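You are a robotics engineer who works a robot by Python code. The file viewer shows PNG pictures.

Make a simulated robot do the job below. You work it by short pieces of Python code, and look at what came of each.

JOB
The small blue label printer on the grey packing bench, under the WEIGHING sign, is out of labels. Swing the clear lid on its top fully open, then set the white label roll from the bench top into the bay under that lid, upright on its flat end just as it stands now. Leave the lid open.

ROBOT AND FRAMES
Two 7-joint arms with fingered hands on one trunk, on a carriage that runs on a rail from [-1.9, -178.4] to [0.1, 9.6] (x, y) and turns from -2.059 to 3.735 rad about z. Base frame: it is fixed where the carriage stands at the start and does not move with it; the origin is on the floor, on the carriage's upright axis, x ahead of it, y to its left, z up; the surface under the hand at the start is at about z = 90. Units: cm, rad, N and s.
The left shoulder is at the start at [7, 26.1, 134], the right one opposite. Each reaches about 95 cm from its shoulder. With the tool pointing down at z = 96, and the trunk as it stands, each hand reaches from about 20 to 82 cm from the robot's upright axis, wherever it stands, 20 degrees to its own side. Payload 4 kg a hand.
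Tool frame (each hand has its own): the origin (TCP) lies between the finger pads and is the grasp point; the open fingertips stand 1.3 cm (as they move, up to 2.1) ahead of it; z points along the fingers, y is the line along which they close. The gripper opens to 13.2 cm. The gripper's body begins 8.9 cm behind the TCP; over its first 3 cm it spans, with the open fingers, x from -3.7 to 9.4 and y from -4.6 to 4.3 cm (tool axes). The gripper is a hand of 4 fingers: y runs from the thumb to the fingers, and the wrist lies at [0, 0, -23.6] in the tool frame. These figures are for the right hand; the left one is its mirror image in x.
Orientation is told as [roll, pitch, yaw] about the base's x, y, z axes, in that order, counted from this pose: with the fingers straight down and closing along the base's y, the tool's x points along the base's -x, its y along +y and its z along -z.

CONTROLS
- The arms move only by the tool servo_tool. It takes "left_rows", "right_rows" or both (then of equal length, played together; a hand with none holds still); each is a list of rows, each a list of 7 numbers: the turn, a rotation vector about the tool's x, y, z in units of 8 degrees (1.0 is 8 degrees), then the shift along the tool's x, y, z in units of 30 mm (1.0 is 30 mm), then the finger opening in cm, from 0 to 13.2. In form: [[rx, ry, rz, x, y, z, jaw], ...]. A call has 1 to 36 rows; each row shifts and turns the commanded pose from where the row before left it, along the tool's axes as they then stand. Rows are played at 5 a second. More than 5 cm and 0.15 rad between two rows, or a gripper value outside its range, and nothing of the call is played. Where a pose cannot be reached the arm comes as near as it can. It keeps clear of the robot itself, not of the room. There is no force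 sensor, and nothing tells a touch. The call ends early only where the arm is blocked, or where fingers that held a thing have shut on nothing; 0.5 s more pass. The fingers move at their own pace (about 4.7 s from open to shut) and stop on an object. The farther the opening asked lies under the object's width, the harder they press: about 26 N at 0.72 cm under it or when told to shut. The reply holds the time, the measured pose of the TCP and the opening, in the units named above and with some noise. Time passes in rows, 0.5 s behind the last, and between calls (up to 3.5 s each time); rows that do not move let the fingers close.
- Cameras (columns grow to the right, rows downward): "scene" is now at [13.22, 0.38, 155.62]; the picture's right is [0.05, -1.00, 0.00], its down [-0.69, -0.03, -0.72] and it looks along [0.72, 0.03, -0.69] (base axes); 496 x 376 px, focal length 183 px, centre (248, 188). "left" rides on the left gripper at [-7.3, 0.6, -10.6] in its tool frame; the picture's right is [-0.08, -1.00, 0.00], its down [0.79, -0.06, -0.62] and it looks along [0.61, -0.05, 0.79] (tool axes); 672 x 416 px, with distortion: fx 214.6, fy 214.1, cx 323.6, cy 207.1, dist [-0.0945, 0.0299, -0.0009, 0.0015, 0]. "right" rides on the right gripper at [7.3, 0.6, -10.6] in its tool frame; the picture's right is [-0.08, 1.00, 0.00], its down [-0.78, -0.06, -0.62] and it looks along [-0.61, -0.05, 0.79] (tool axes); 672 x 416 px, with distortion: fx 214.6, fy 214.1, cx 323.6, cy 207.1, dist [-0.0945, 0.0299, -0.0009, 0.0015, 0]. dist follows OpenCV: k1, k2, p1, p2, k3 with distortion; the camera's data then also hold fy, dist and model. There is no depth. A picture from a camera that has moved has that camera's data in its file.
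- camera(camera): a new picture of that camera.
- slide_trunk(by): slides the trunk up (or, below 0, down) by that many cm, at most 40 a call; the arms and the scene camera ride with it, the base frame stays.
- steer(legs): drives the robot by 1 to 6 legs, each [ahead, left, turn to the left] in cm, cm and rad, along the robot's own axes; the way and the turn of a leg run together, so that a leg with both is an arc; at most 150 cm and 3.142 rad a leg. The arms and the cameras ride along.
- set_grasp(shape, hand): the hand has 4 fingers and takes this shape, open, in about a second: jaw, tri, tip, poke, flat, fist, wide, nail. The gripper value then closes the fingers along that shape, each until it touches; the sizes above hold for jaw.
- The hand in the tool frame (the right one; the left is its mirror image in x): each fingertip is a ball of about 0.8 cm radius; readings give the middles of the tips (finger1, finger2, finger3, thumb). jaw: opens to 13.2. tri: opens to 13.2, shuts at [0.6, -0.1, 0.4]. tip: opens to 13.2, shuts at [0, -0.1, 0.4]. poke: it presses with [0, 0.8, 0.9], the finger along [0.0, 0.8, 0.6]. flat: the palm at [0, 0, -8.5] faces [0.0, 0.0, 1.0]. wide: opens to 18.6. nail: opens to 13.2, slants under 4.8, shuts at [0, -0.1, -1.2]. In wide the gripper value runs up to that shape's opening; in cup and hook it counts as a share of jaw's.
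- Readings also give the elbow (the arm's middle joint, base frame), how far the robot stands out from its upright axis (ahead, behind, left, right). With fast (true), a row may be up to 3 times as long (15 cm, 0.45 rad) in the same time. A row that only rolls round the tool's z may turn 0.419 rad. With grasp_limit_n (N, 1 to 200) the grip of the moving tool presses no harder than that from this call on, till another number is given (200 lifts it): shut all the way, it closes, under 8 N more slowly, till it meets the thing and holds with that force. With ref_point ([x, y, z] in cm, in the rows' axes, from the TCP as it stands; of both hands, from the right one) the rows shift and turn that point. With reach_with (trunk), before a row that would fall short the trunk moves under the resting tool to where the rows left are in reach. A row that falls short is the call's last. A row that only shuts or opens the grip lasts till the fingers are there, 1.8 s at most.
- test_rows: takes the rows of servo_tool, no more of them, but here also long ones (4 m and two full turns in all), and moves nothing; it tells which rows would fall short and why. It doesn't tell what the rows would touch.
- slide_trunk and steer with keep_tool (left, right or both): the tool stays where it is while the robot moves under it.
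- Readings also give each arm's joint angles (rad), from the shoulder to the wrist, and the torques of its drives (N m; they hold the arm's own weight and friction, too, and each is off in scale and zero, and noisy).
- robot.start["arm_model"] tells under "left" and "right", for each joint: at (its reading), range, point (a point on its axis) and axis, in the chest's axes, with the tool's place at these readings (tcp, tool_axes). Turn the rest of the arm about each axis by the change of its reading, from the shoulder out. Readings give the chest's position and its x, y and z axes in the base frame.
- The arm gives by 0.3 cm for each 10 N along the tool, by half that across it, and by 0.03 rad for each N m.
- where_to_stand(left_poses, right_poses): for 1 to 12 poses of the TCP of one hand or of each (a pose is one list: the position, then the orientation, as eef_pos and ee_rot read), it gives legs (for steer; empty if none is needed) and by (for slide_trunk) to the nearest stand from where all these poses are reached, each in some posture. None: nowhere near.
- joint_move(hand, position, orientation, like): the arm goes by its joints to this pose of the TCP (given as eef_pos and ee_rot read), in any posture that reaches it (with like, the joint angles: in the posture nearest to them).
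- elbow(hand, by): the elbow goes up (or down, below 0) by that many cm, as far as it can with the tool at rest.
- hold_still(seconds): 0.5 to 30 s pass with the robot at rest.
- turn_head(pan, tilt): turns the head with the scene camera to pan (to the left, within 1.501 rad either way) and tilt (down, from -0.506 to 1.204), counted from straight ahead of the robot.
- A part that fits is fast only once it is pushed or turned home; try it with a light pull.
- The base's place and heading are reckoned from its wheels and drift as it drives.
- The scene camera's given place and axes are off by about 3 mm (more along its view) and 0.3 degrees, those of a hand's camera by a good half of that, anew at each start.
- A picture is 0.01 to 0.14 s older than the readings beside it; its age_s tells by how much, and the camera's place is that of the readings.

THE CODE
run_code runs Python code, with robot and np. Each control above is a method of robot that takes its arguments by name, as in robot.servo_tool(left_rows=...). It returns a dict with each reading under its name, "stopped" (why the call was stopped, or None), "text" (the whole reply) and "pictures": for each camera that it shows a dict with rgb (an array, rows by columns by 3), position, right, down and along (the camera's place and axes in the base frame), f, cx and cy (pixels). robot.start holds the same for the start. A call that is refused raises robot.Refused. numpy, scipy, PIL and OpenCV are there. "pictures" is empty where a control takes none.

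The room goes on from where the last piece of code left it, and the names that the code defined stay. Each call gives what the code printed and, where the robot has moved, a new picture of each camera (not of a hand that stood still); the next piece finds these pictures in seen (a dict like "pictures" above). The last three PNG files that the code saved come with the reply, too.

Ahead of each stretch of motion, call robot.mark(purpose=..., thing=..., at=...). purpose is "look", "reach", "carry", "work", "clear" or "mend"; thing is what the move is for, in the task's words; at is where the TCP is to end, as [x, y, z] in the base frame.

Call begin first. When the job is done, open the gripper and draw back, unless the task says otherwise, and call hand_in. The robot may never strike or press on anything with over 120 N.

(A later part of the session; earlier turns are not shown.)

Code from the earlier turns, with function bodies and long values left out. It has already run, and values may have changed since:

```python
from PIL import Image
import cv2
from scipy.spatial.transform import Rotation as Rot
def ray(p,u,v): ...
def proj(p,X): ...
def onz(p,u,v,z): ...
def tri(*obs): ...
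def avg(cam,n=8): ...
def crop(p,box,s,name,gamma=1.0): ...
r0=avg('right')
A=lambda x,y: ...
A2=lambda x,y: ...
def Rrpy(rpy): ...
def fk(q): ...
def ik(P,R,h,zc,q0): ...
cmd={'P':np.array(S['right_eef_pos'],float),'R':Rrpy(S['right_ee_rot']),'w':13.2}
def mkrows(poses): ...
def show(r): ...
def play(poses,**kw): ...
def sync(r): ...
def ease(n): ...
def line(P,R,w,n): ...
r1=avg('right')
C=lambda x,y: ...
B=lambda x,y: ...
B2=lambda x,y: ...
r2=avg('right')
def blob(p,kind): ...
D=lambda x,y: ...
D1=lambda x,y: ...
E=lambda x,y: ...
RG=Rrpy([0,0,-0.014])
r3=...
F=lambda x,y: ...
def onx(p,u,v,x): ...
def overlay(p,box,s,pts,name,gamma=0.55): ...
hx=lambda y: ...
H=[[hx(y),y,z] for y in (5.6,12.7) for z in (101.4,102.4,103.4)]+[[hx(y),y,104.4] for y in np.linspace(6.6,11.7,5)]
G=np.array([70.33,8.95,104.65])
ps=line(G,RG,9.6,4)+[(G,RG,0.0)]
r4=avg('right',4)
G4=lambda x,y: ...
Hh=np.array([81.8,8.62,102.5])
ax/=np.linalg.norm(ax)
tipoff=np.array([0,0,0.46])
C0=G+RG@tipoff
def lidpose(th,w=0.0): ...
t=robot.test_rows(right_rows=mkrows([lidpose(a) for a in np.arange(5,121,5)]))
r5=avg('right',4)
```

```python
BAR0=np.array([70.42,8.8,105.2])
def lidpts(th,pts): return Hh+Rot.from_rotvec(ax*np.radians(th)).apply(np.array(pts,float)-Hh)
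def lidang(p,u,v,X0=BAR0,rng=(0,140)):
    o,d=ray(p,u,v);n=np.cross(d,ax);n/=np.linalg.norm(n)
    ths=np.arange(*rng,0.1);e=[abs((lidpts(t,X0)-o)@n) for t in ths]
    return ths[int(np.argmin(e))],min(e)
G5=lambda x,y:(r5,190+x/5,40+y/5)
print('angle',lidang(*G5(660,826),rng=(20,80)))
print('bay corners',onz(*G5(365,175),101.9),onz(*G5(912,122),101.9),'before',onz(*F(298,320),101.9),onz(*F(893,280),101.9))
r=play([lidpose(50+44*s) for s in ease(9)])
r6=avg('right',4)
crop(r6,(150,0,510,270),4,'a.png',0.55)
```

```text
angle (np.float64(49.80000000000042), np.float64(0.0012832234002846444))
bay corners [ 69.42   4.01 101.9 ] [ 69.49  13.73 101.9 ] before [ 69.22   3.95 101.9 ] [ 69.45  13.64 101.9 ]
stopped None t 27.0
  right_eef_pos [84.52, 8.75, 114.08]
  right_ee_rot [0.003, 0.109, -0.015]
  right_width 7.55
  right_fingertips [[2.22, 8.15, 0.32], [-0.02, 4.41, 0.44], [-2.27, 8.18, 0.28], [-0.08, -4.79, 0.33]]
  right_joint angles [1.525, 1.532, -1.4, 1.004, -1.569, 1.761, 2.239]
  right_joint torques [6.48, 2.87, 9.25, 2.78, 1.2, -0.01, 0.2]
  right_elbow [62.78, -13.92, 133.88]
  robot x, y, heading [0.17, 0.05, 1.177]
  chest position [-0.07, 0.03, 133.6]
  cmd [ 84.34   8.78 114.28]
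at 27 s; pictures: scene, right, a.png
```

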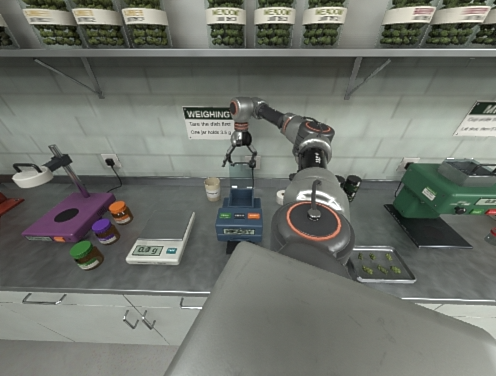

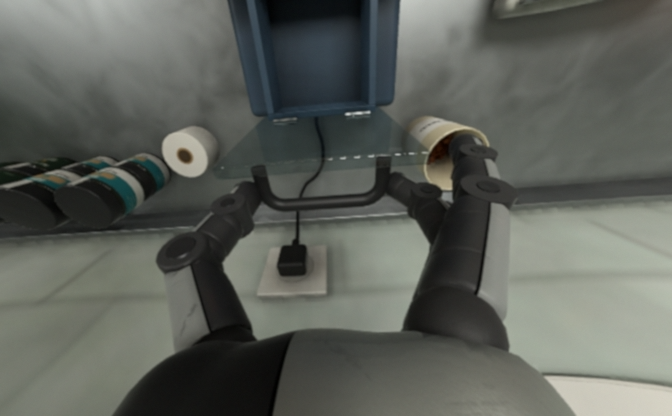

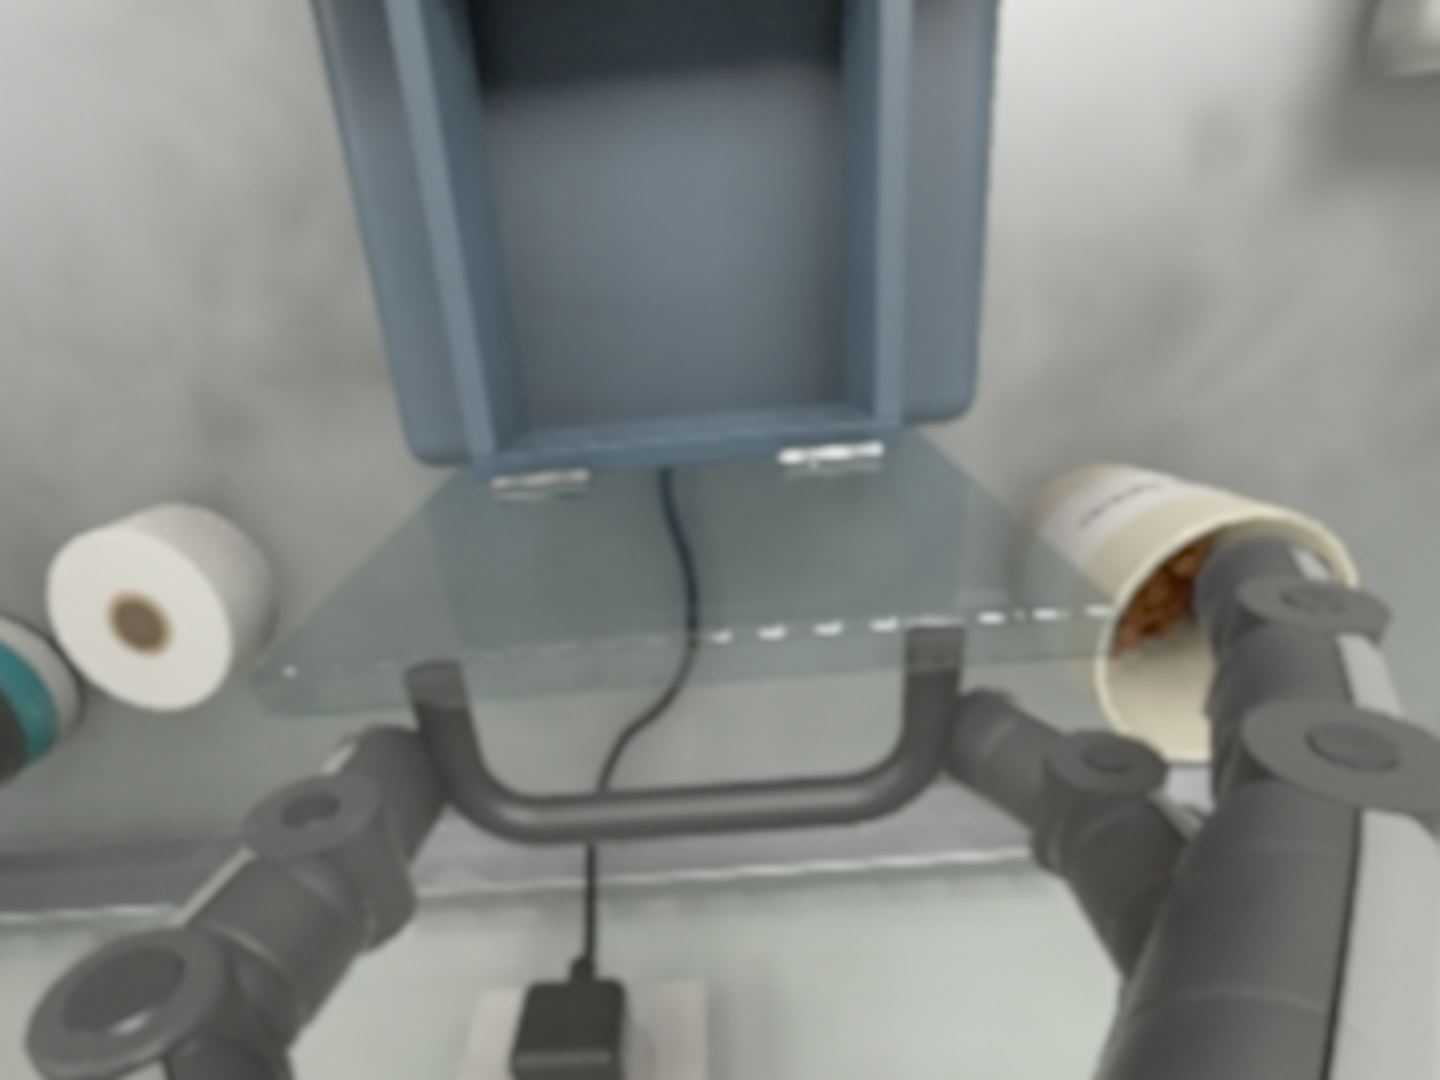

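```python
def barv(p,u=326):
    a=np.asarray(p['rgb'],float).mean(2)[:,u-3:u+4].mean(1)
    seg=a[170:222];k=np.convolve(seg,np.ones(11)/11,'same');i=np.argmin(k[6:-6])+6
    s=seg[max(i-10,0):i+11];w=(s<(s.max()+np.median(seg[i-4:i+5]))/2);idx=np.where(w)[0]
    return u+.5,170+max(i-10,0)+(idx[0]+idx[-1])/2+.5
print(barv(r6),lidang(r6,*barv(r6),rng=(70,140)))
G6=lambda x,y:(r6,150+x/4,y/4)
print('hinges',onz(*G6(541,485),102.55),onz(*G6(831,457),102.55))
r=play([lidpose(a) for a in (97,100.5,103)],grasp_limit_n=4)
r7=avg('right',4)
print(barv(r7),lidang(r7,*barv(r7),rng=(70,140)))
HP=[onz(*G6(541,485),102.55),onz(*G6(831,457),102.55)]
overlay(r7,(150,0,510,270),4,HP+[lidpts(103,BAR0)],'a.png')
```

```text
(326.5, np.float64(203.0)) (np.float64(95.39999999999856), np.float64(0.0065410612156123074))
hinges [ 81.93   4.87 102.55] [ 81.94  12.29 102.55]
stopped None t 28.1
  right_eef_pos [85.94, 8.73, 113.64]
  right_ee_rot [0.003, 0.118, -0.014]
  right_width 8.12
  right_fingertips [[2.29, 8.5, 0.16], [-0.02, 4.41, 0.44], [-2.26, 8.49, 0.17], [-0.01, -4.92, 0.38]]
  right_joint angles [1.518, 1.494, -1.398, 0.906, -1.578, 1.759, 2.178]
  right_joint torques [6.21, 2.6, 7.91, 1.69, 0.23, -0.08, 0.16]
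  right_elbow [63.26, -12.23, 133.95]
  robot x, y, heading [0.17, 0.05, 1.177]
  chest position [-0.07, 0.05, 133.56]
  cmd [ 86.08   8.76 113.76]
(326.5, np.float64(200.0)) (np.float64(101.49999999999821), np.float64(0.0018829020054234086))
at 28 s; pictures: scene, right, a.png
```

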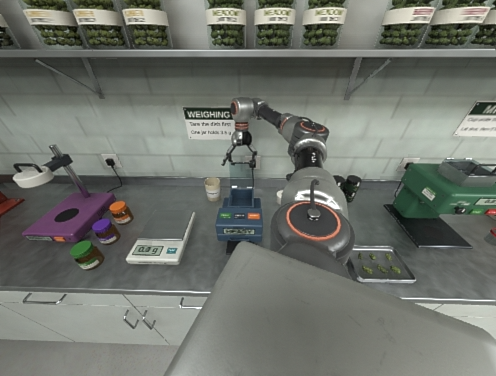

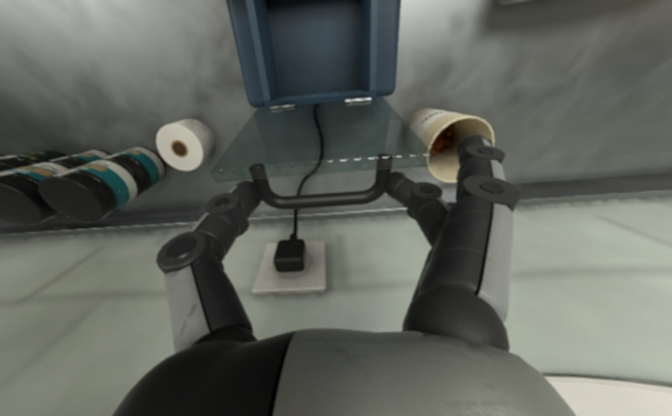

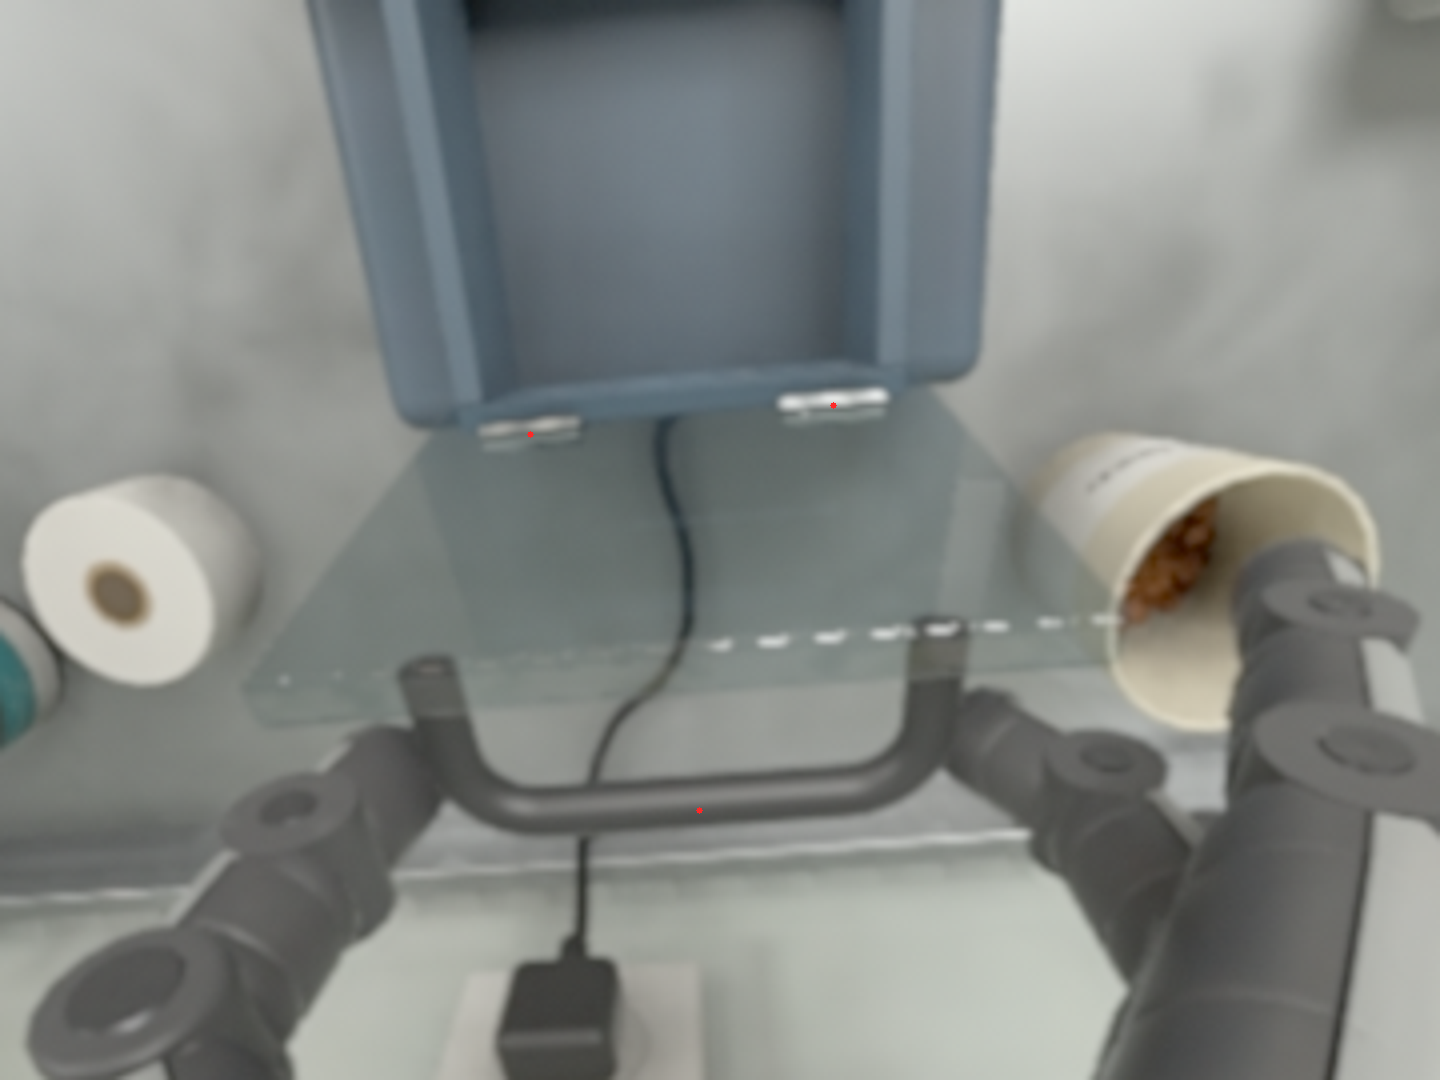

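```python
r=play([lidpose(105.5)])
r8=avg('right',4)
print(barv(r8),lidang(r8,*barv(r8),rng=(70,140)))
overlay(r8,(150,0,510,270),4,HP+[lidpts(101.5,BAR0)],'a.png')
```

```text
stopped stopped in row 1 (right hand): the held thing left the tool; the commanded pose is now the measured one t 29.2
  right_eef_pos [86.44, 8.66, 113.55]
  right_ee_rot [0.003, 0.116, -0.016]
  right_width 5.57
  right_fingertips [[2.28, 8.69, -0.08], [0.01, 3.19, 0.54], [-2.3, 8.62, -0.07], [0.0, -3.92, 0.41]]
  right_joint angles [1.518, 1.48, -1.396, 0.873, -1.585, 1.758, 2.159]
  right_joint torques [6.92, 2.09, 8.04, 2.83, 1.28, 0.11, 0.11]
  right_elbow [63.23, -11.74, 133.57]
  robot x, y, heading [0.17, 0.05, 1.177]
  chest position [0.05, -0.06, 133.66]
  cmd [ 86.55   8.76 113.56]
(326.5, np.float64(179.5)) (np.float64(96.89999999999847), np.float64(0.004780806784110628))
at 29 s; pictures: scene, right, a.png
```

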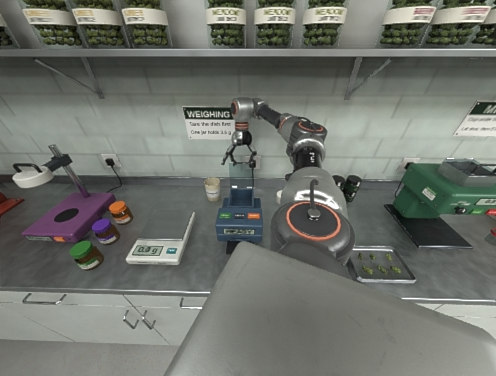

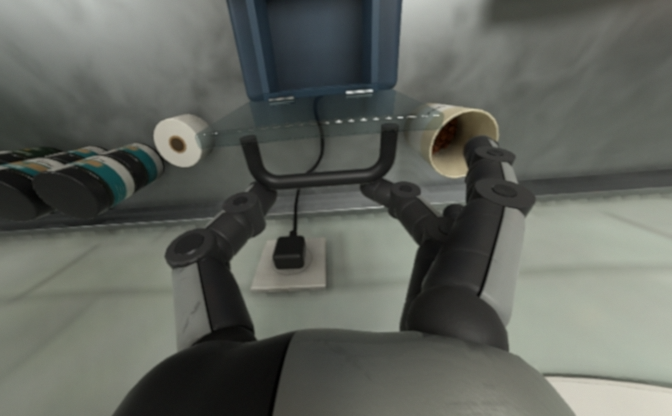

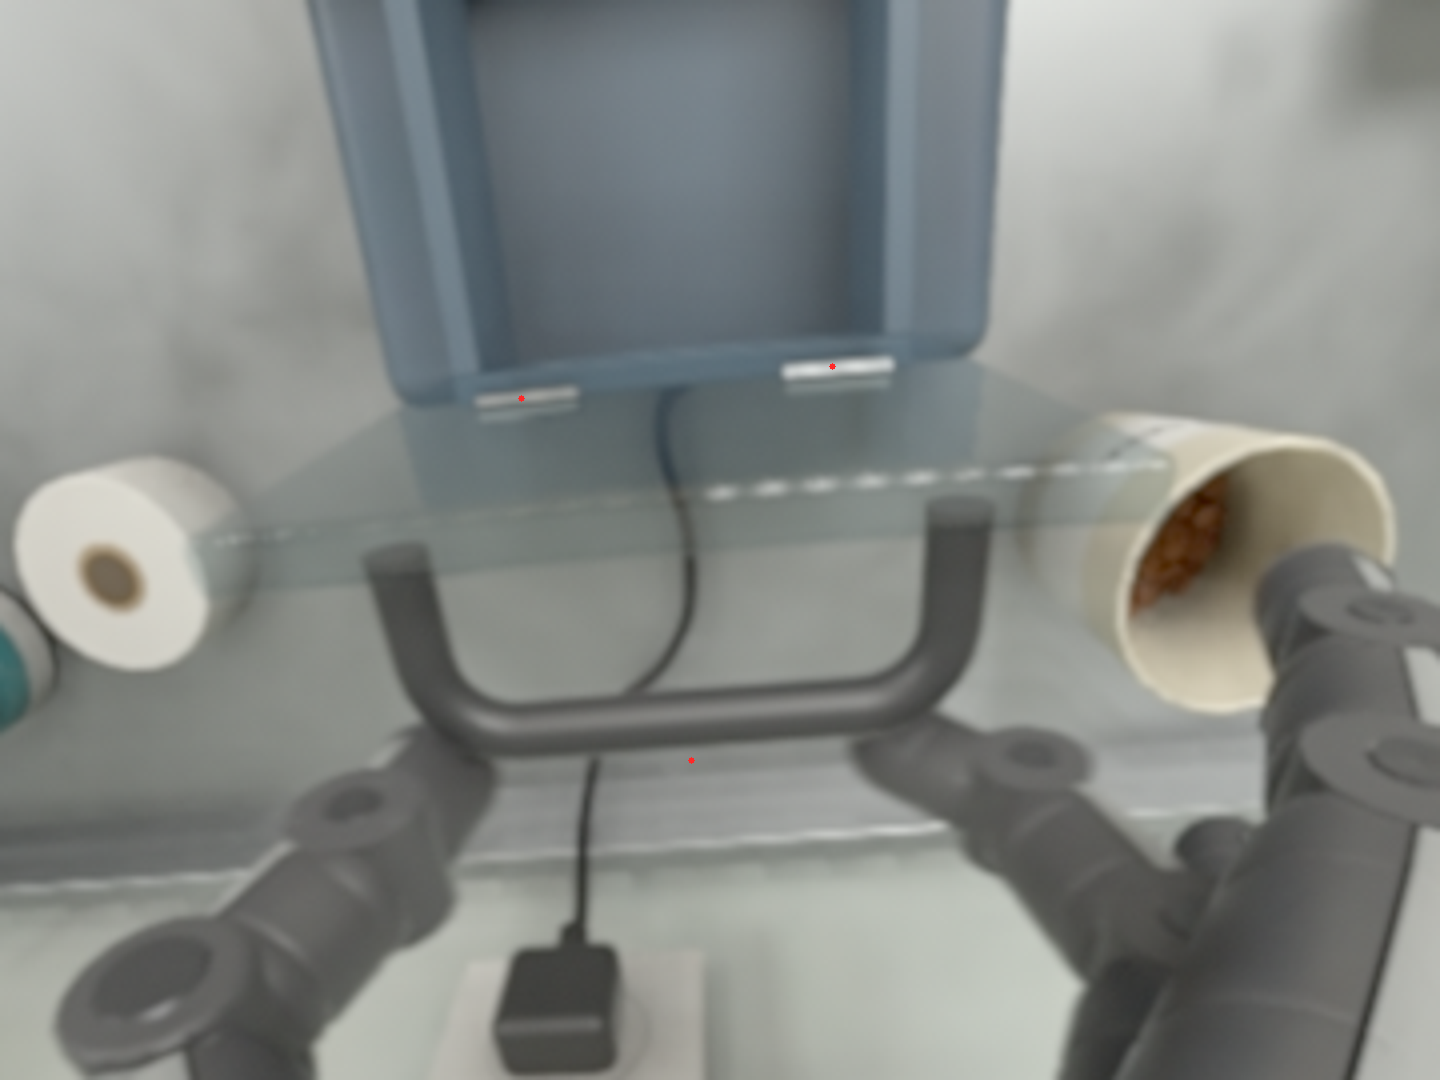

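```python
sync(r)
q=robot.camera(camera='right');print(q.get('right_width'),q.get('right_fingertips'))
p=q['pictures']['right'];crop(p,(150,0,510,270),3,'a.png',0.55)
robot.mark(purpose='clear',thing='handle of the clear lid',at=[float(v) for v in cmd['P']])
r=play([(cmd['P'].copy(),cmd['R'],10.5)])
r9=avg('right',4)
overlay(r9,(150,0,510,270),4,HP+[lidpts(101.5,BAR0)],'b.png')
```

```text
None None
stopped None t 31.0
  right_eef_pos [86.45, 8.66, 113.54]
  right_ee_rot [0.003, 0.116, -0.016]
  right_width 10.44
  right_fingertips [[2.36, 10.24, -1.15], [-0.04, 5.97, 0.56], [-2.3, 10.2, -1.2], [-0.06, -6.25, 0.34]]
  right_joint angles [1.518, 1.482, -1.396, 0.873, -1.585, 1.758, 2.159]
  right_joint torques [6.57, 1.83, 8.14, 2.74, 1.35, 0.12, 0.13]
  right_elbow [63.23, -11.74, 133.57]
  robot x, y, heading [0.17, 0.05, 1.177]
  chest position [0.07, -0.07, 133.66]
  cmd [ 86.44   8.66 113.55]
at 31 s; pictures: scene, right, a.png, b.png
```

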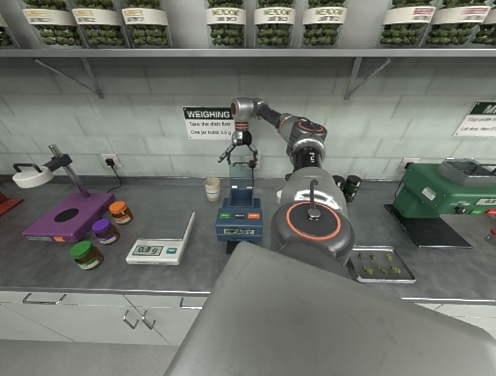

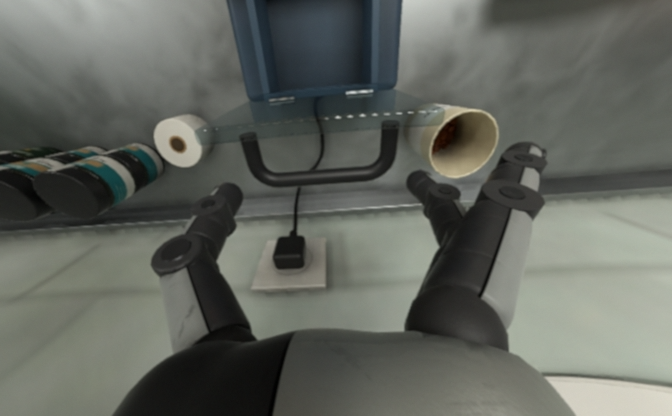

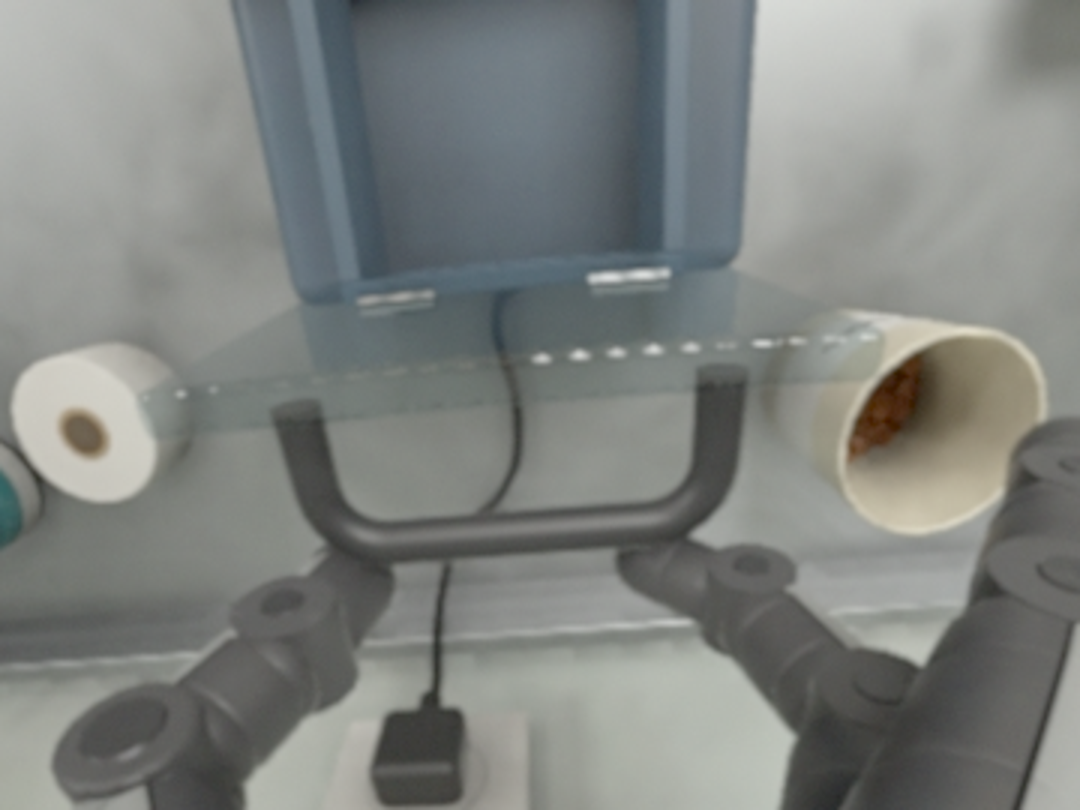

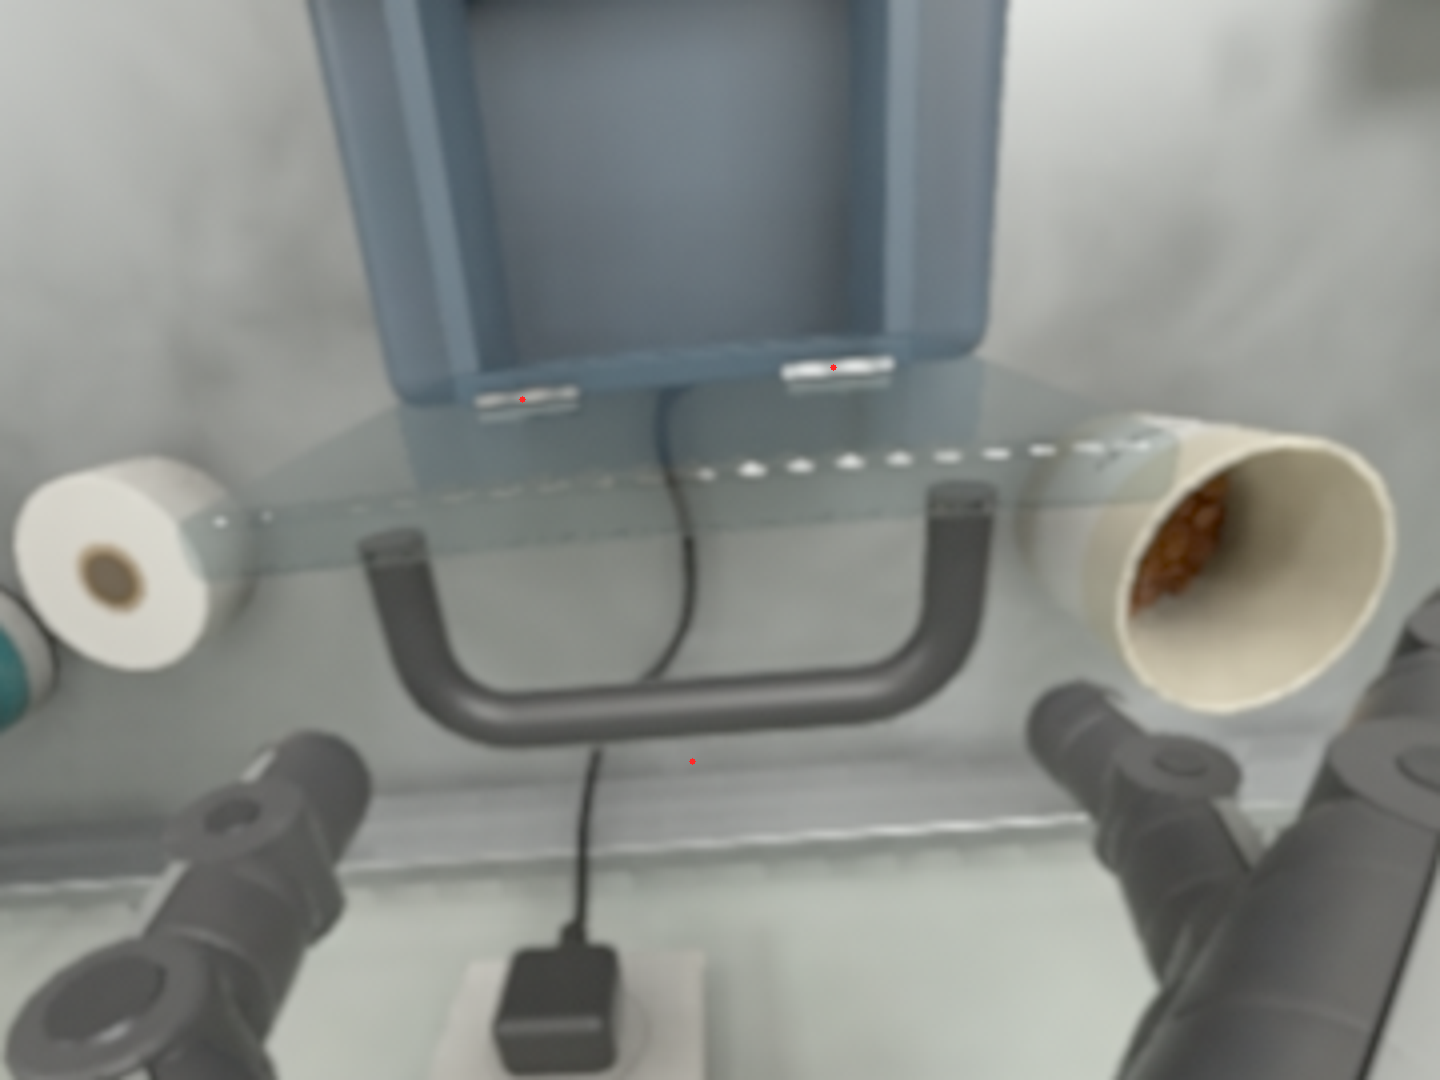

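```python
Q=lambda p,x,y:(p,150+x/4,y/4)
EDGE=np.array([68.85,8.8,102.4])
for n,p,e,b in [('r6',r6,(700,681),(700,812)),('r7',r7,(700,690),(700,801)),('r9',r9,(700,533),(700,703))]:
    print(n,lidang(*Q(p,*e),X0=EDGE,rng=(70,130))[0],lidang(*Q(p,*b),rng=(70,130))[0])
print('roll top',tri(Q(r6,140,622),Q(r9,112,577),G5(43,803),B(120,769)))
print('roll top',tri(Q(r6,140,622),Q(r9,112,577),G5(43,803),B(120,769),A(757,327),E(621,626)))
```

```text
r6 93.69999999999865 95.29999999999856
r7 99.8999999999983 101.5999999999982
r9 94.6999999999986 95.39999999999856
roll top (array([ 86.45, -13.35,  94.2 ]), [0.05, 0.07, 0.13, 0.1])
roll top (array([ 86.3 , -12.89,  94.75]), [0.08, 0.11, 0.29, 0.52, 0.37, 0.34])
at 31 s; pictures: none, as the robot has not moved
```

```python
robot.mark(purpose='mend',thing='clear lid of the label printer',at=[float(v) for v in lidpose(100)[0]])
r=play([lidpose(100,10),lidpose(95.5,9.6),lidpose(93.5,9.6),lidpose(93.5,0)],grasp_limit_n=5)
if 7.0<r['right_width']<8.5 and not r['stopped']:
    r=play([lidpose(95.5),lidpose(98),lidpose(100)])
r10=avg('right',4)
overlay(r10,(150,0,510,270),4,HP+[lidpts(101.5,BAR0),lidpts(99.9,EDGE)],'a.png')
```

```text
stopped None t 33.9
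  right_eef_pos [84.31, 8.68, 114.22]
  right_ee_rot [0.004, 0.113, -0.013]
  right_width 7.63
  right_fingertips [[2.27, 9.56, -0.6], [0.03, 4.55, 0.56], [-2.33, 9.46, -0.57], [0.06, -4.92, 0.29]]
  right_joint angles [1.515, 1.534, -1.388, 1.009, -1.567, 1.765, 2.243]
  right_joint torques [6.22, 2.28, 8.2, 1.89, 0.98, 0.25, 0.09]
  right_elbow [62.79, -13.88, 133.82]
  robot x, y, heading [0.17, 0.05, 1.177]
  chest position [0.07, -0.04, 133.66]
  cmd [ 84.24   8.78 114.31]
stopped None t 34.9
  right_eef_pos [85.5, 8.8, 113.99]
  right_ee_rot [0.004, 0.115, -0.013]
  right_width 7.56
  right_fingertips [[2.28, 8.74, 0.0], [0.03, 4.55, 0.56], [-2.31, 8.75, 0.0], [0.06, -4.92, 0.29]]
  right_joint angles [1.511, 1.503, -1.384, 0.934, -1.581, 1.763, 2.197]
  right_joint torques [7.09, 0.91, 8.99, 2.65, 1.25, 0.15, 0.06]
  right_elbow [63.0, -12.9, 133.73]
  robot x, y, heading [0.17, 0.05, 1.177]
  chest position [0.07, -0.07, 133.66]
  cmd [ 85.51   8.77 113.96]
at 35 s; pictures: scene, right, a.png
```

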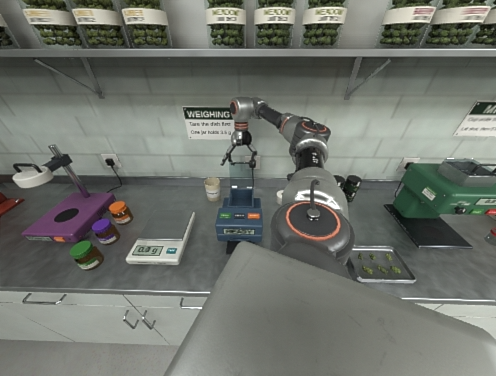

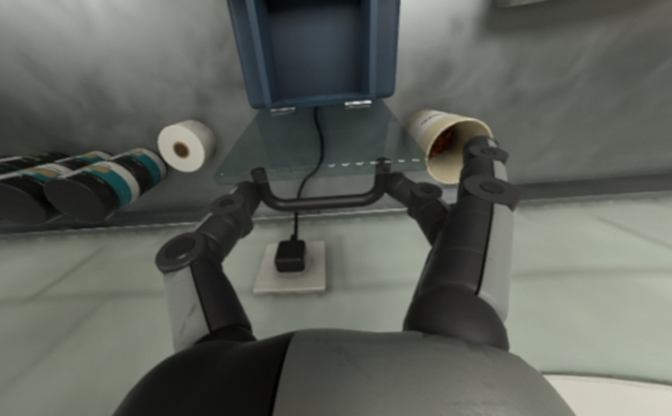

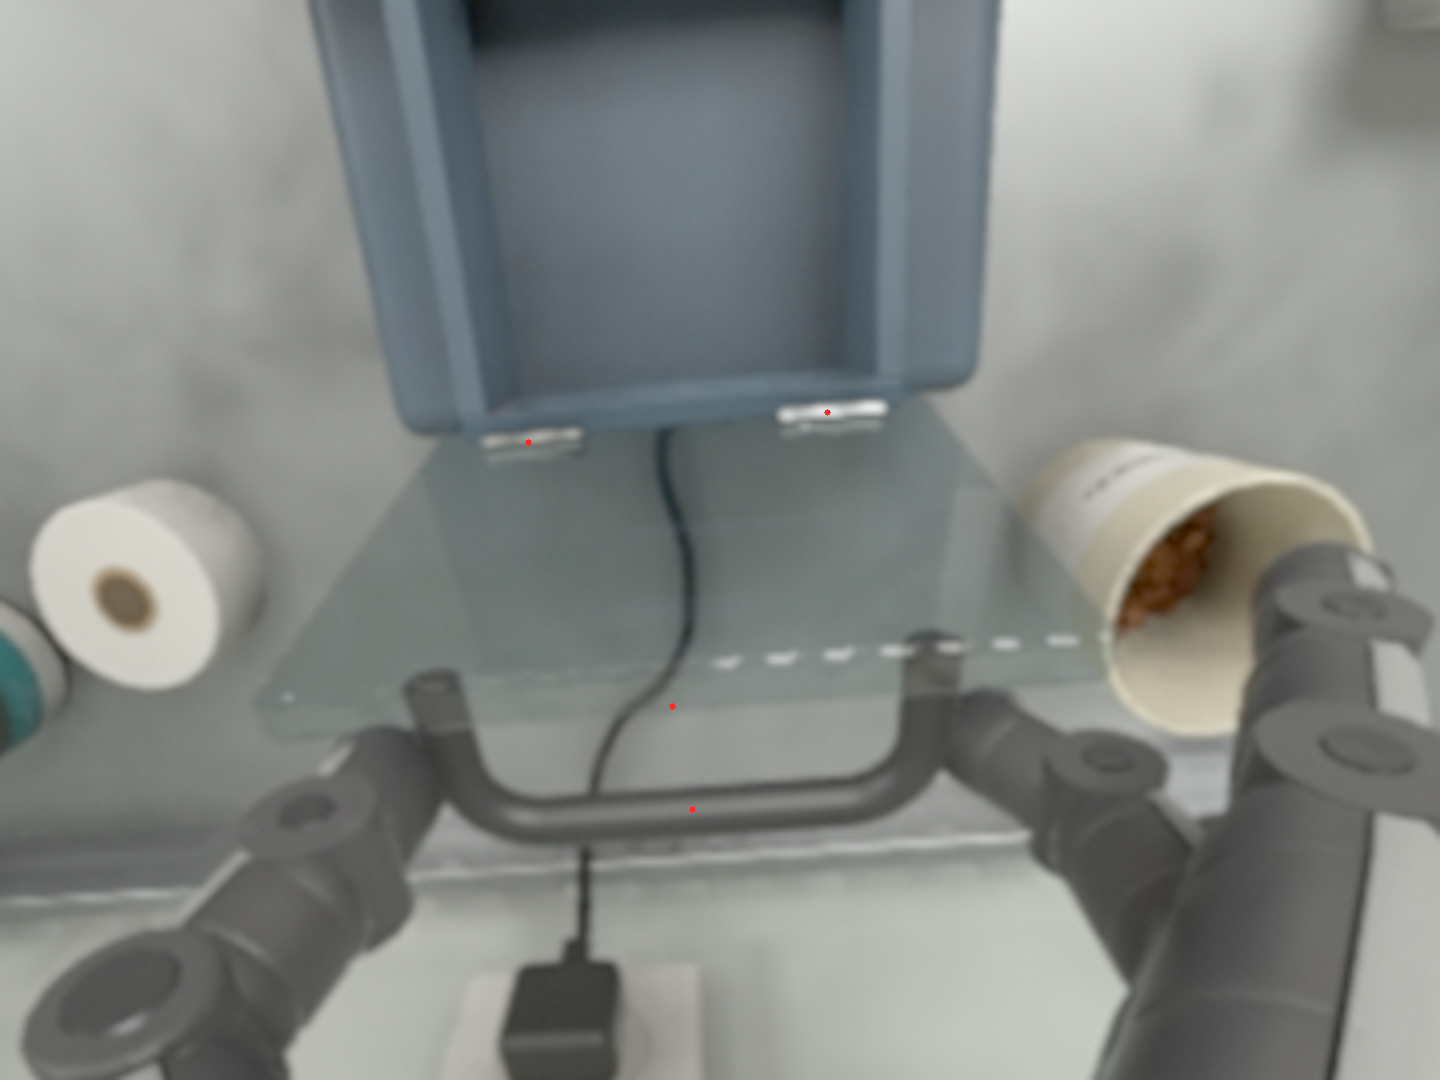

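```python
def ony(p,u,v,y):
    o,r=ray(p,u,v); return o+r*(y-o[1])/r[1]
print('rim FR',tri(G5(365,175),D(975,372),D1(962,268),G4(258,312),F(298,320)))
print('rim FL',tri(G5(912,122),D(1005,888),D1(988,820),G4(953,272),F(893,280)))
print('rim BR',tri(Q(r6,494,455),D(245,435),D1(215,335),G4(415,820),F(425,818)))
print('rim BL',tri(Q(r6,873,425),G4(895,797),F(866,793)))
def tool(p,rd,u,v,x):
    o,d=ray(p,u,v);Rr=Rrpy(rd[1]);o=Rr.T@(o-rd[0]);d=Rr.T@d
    return o+d*(x-o[0])/d[0]
rd=(np.array(r['right_eef_pos']),r['right_ee_rot'])
crop(r10,(130,120,540,400),3,'c.png',0.5)
for n,c in [('th DIP',(306,810)),('th PIP',(120,975)),('f DIP',(1105,757))]:
    print(n,[tool(r10,rd,*Q(r10,*c)[1:],x) for x in (0.85,1.0,1.15)])
def rect(x0,x1,y0,y1,z,n=8):
    s=np.linspace(0,1,n);return [[x0+(x1-x0)*t,y,z] for t in s for y in (y0,y1)]+[[x,y0+(y1-y0)*t,z] for t in s for x in (x0,x1)]
crop(r5,(230,45,410,200),7,'a.png',0.45)
crop(r6,(220,0,410,130),7,'b.png',0.45)
```

```text
rim FR (array([ 69.4 ,   3.94, 101.6 ]), [0.02, 0.06, 0.07, 0.06, 0.12])
rim FL (array([ 69.56,  13.74, 101.63]), [0.08, 0.04, 0.03, 0.02, 0.04])
rim BR (array([ 81.01,   3.75, 101.77]), [0.2, 0.09, 0.2, 0.2, 0.23])
rim BL (array([ 81.39,  13.73, 101.57]), [0.21, 0.18, 0.21])
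th DIP [array([ 0.85, -5.21, -1.61]), array([ 1.  , -5.07, -1.83]), array([ 1.15, -4.94, -2.04])]
th PIP [array([ 0.85, -6.34, -4.52]), array([ 1.  , -6.17, -4.67]), array([ 1.15, -6.01, -4.81])]
f DIP [array([ 0.85,  5.28, -1.61]), array([ 1.  ,  5.17, -1.82]), array([ 1.15,  5.06, -2.03])]
at 35 s; pictures: c.png, a.png, b.png
```

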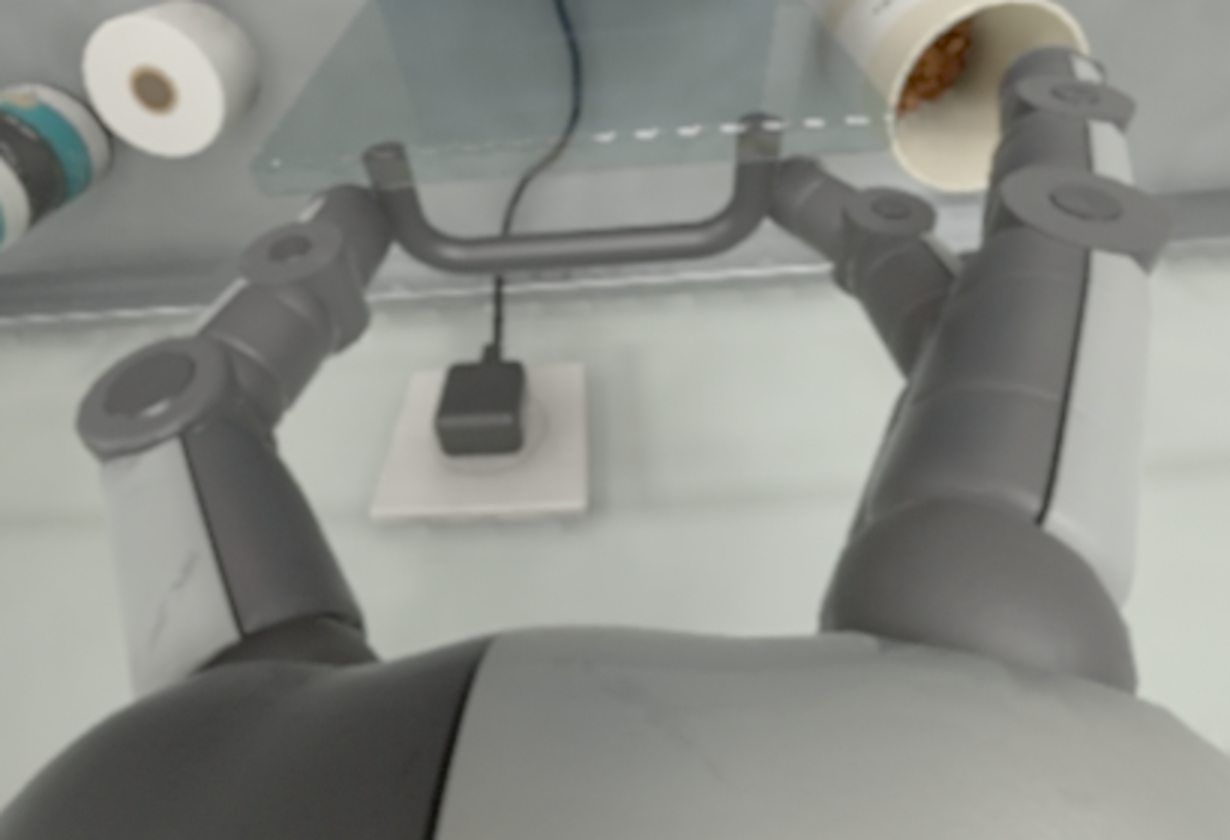

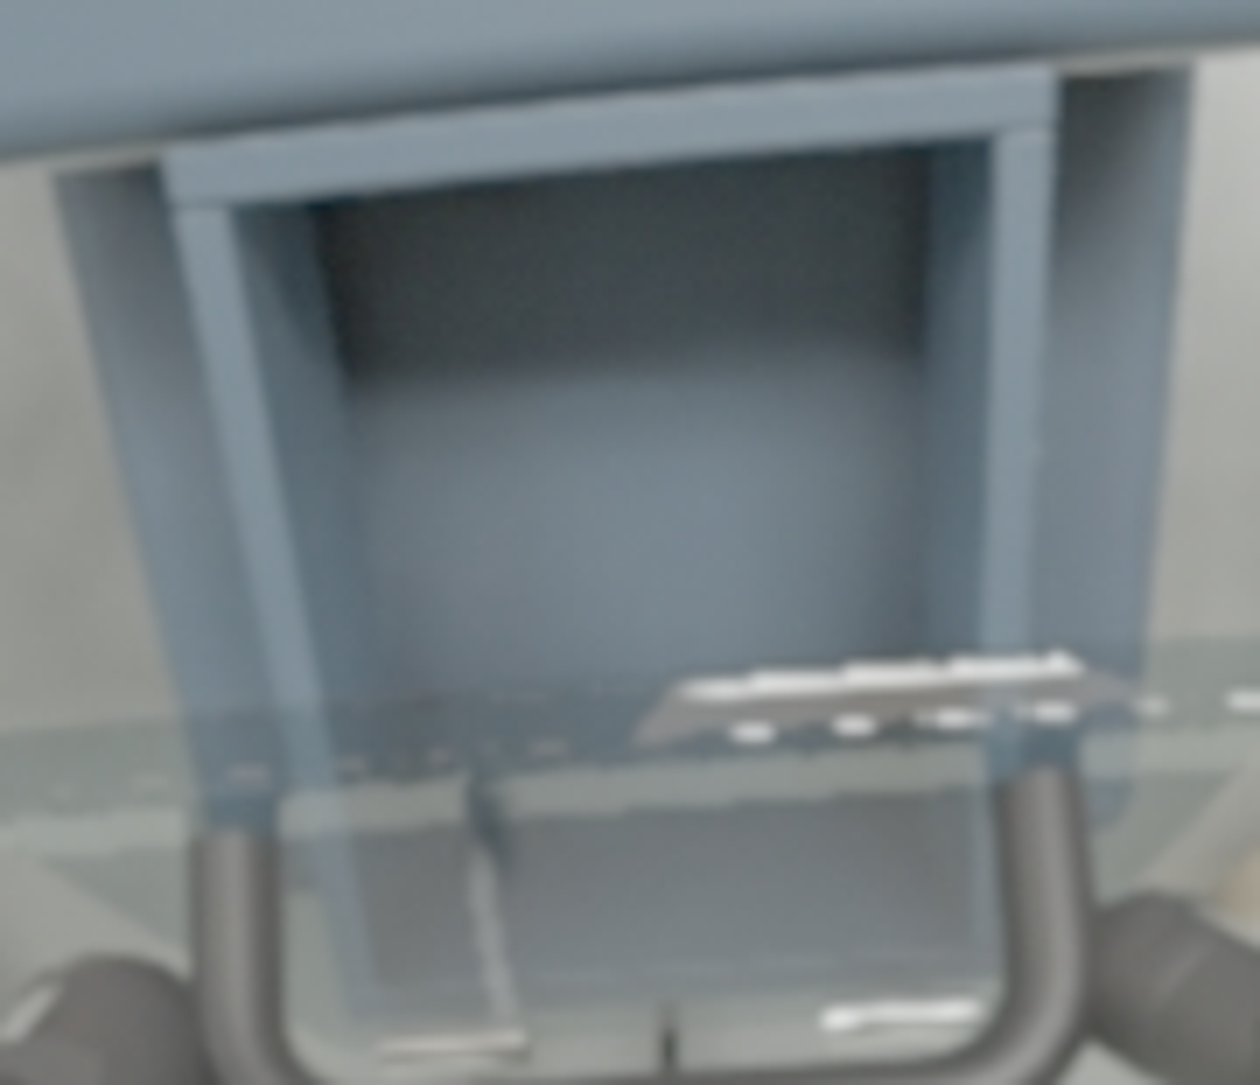

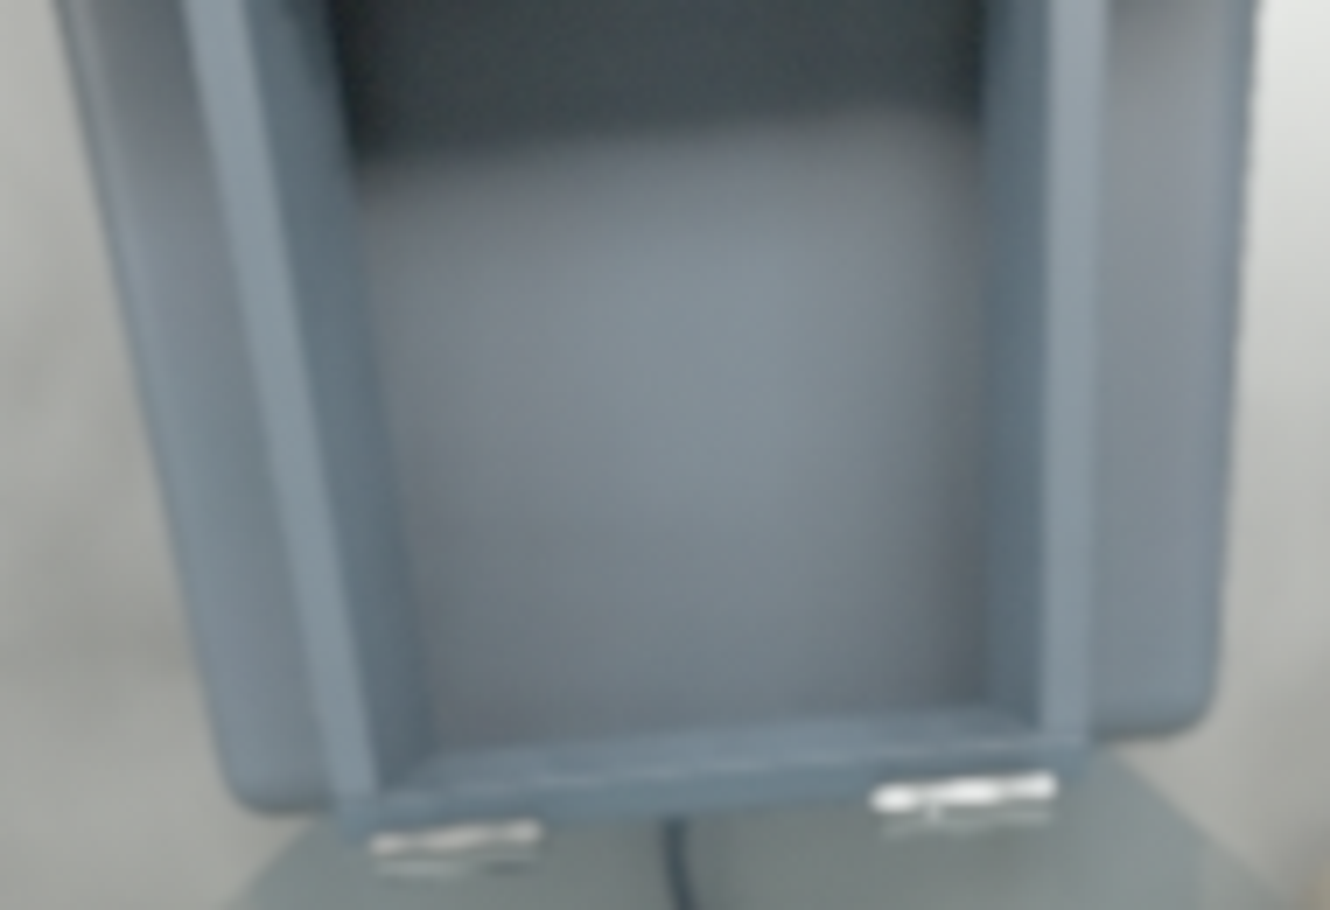

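```python
K5=lambda x,y:(r5,230+x/7,45+y/7);K6=lambda x,y:(r6,220+x/7,y/7)
for z in (95,95.5,96,96.5,97,97.5):
    print(z,onz(*K5(312,203),z),onz(*K5(932,142),z),onz(*K6(325,5),z),onz(*K6(985,5),z),onz(*K6(435,755),z),onz(*K6(988,705),z))
print('rim',onz(*K5(232,208),101.6),onz(*K5(993,135),101.6),onz(*K6(378,797),101.6),onz(*K6(1043,735),101.6))
print('far wall foot r1',ony(*D1(780,697),13.74),'r2',ony(*D(830,760),13.74))
print('shadow edge',tri(K5(345,385),K6(355,170)),tri(K5(925,350),K6(982,120)))
# roll: fit the top disc
def circ(c,rad,z,n=24): 
    a=np.linspace(0,2*np.pi,n,endpoint=False);return np.stack([c[0]+rad*np.cos(a),c[1]+rad*np.sin(a),np.full(n,z)],1)
RC=[86.45,-13.35]
P=np.r_[circ(RC,3.6,94.2),circ(RC,3.6,90)]
overlay(r10,(145,110,230,185),10,P,'a.png',1.0);overlay(r5,(165,155,240,230),10,P,'b.png',1.0);overlay(r2,(135,0,235,50),10,P,'c.png',1.0)
```

```text
95 [69.53  3.66 95.  ] [69.58 14.   95.  ] [70.12  3.53 95.  ] [71.13 13.84 95.  ] [81.33  3.31 95.  ] [81.42 13.76 95.  ]
95.5 [69.53  3.77 95.5 ] [69.58 13.92 95.5 ] [70.25  3.63 95.5 ] [71.25 13.77 95.5 ] [81.28  3.41 95.5 ] [81.37 13.68 95.5 ]
96 [69.52  3.87 96.  ] [69.57 13.84 96.  ] [70.39  3.72 96.  ] [71.37 13.69 96.  ] [81.23  3.51 96.  ] [81.32 13.61 96.  ]
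96.5 [69.51  3.97 96.5 ] [69.56 13.76 96.5 ] [70.53  3.81 96.5 ] [71.49 13.62 96.5 ] [81.18  3.6  96.5 ] [81.27 13.54 96.5 ]
97 [69.51  4.07 97.  ] [69.56 13.69 97.  ] [70.66  3.91 97.  ] [71.61 13.54 97.  ] [81.14  3.7  97.  ] [81.23 13.46 97.  ]
97.5 [69.5   4.17 97.5 ] [69.55 13.61 97.5 ] [70.8  4.  97.5] [71.73 13.47 97.5 ] [81.09  3.8  97.5 ] [81.18 13.39 97.5 ]
rim [ 69.4    3.95 101.6 ] [ 69.48  13.74 101.6 ] [ 81.2    3.62 101.6 ] [ 81.26  13.59 101.6 ]
far wall foot r1 [73.7  13.74 96.42] r2 [73.06 13.74 96.46]
shadow edge (array([72.35,  3.75, 95.6 ]), [0.05, 0.05]) (array([72.69, 13.73, 95.66]), [0.05, 0.05])
at 35 s; pictures: a.png, b.png, c.png
```

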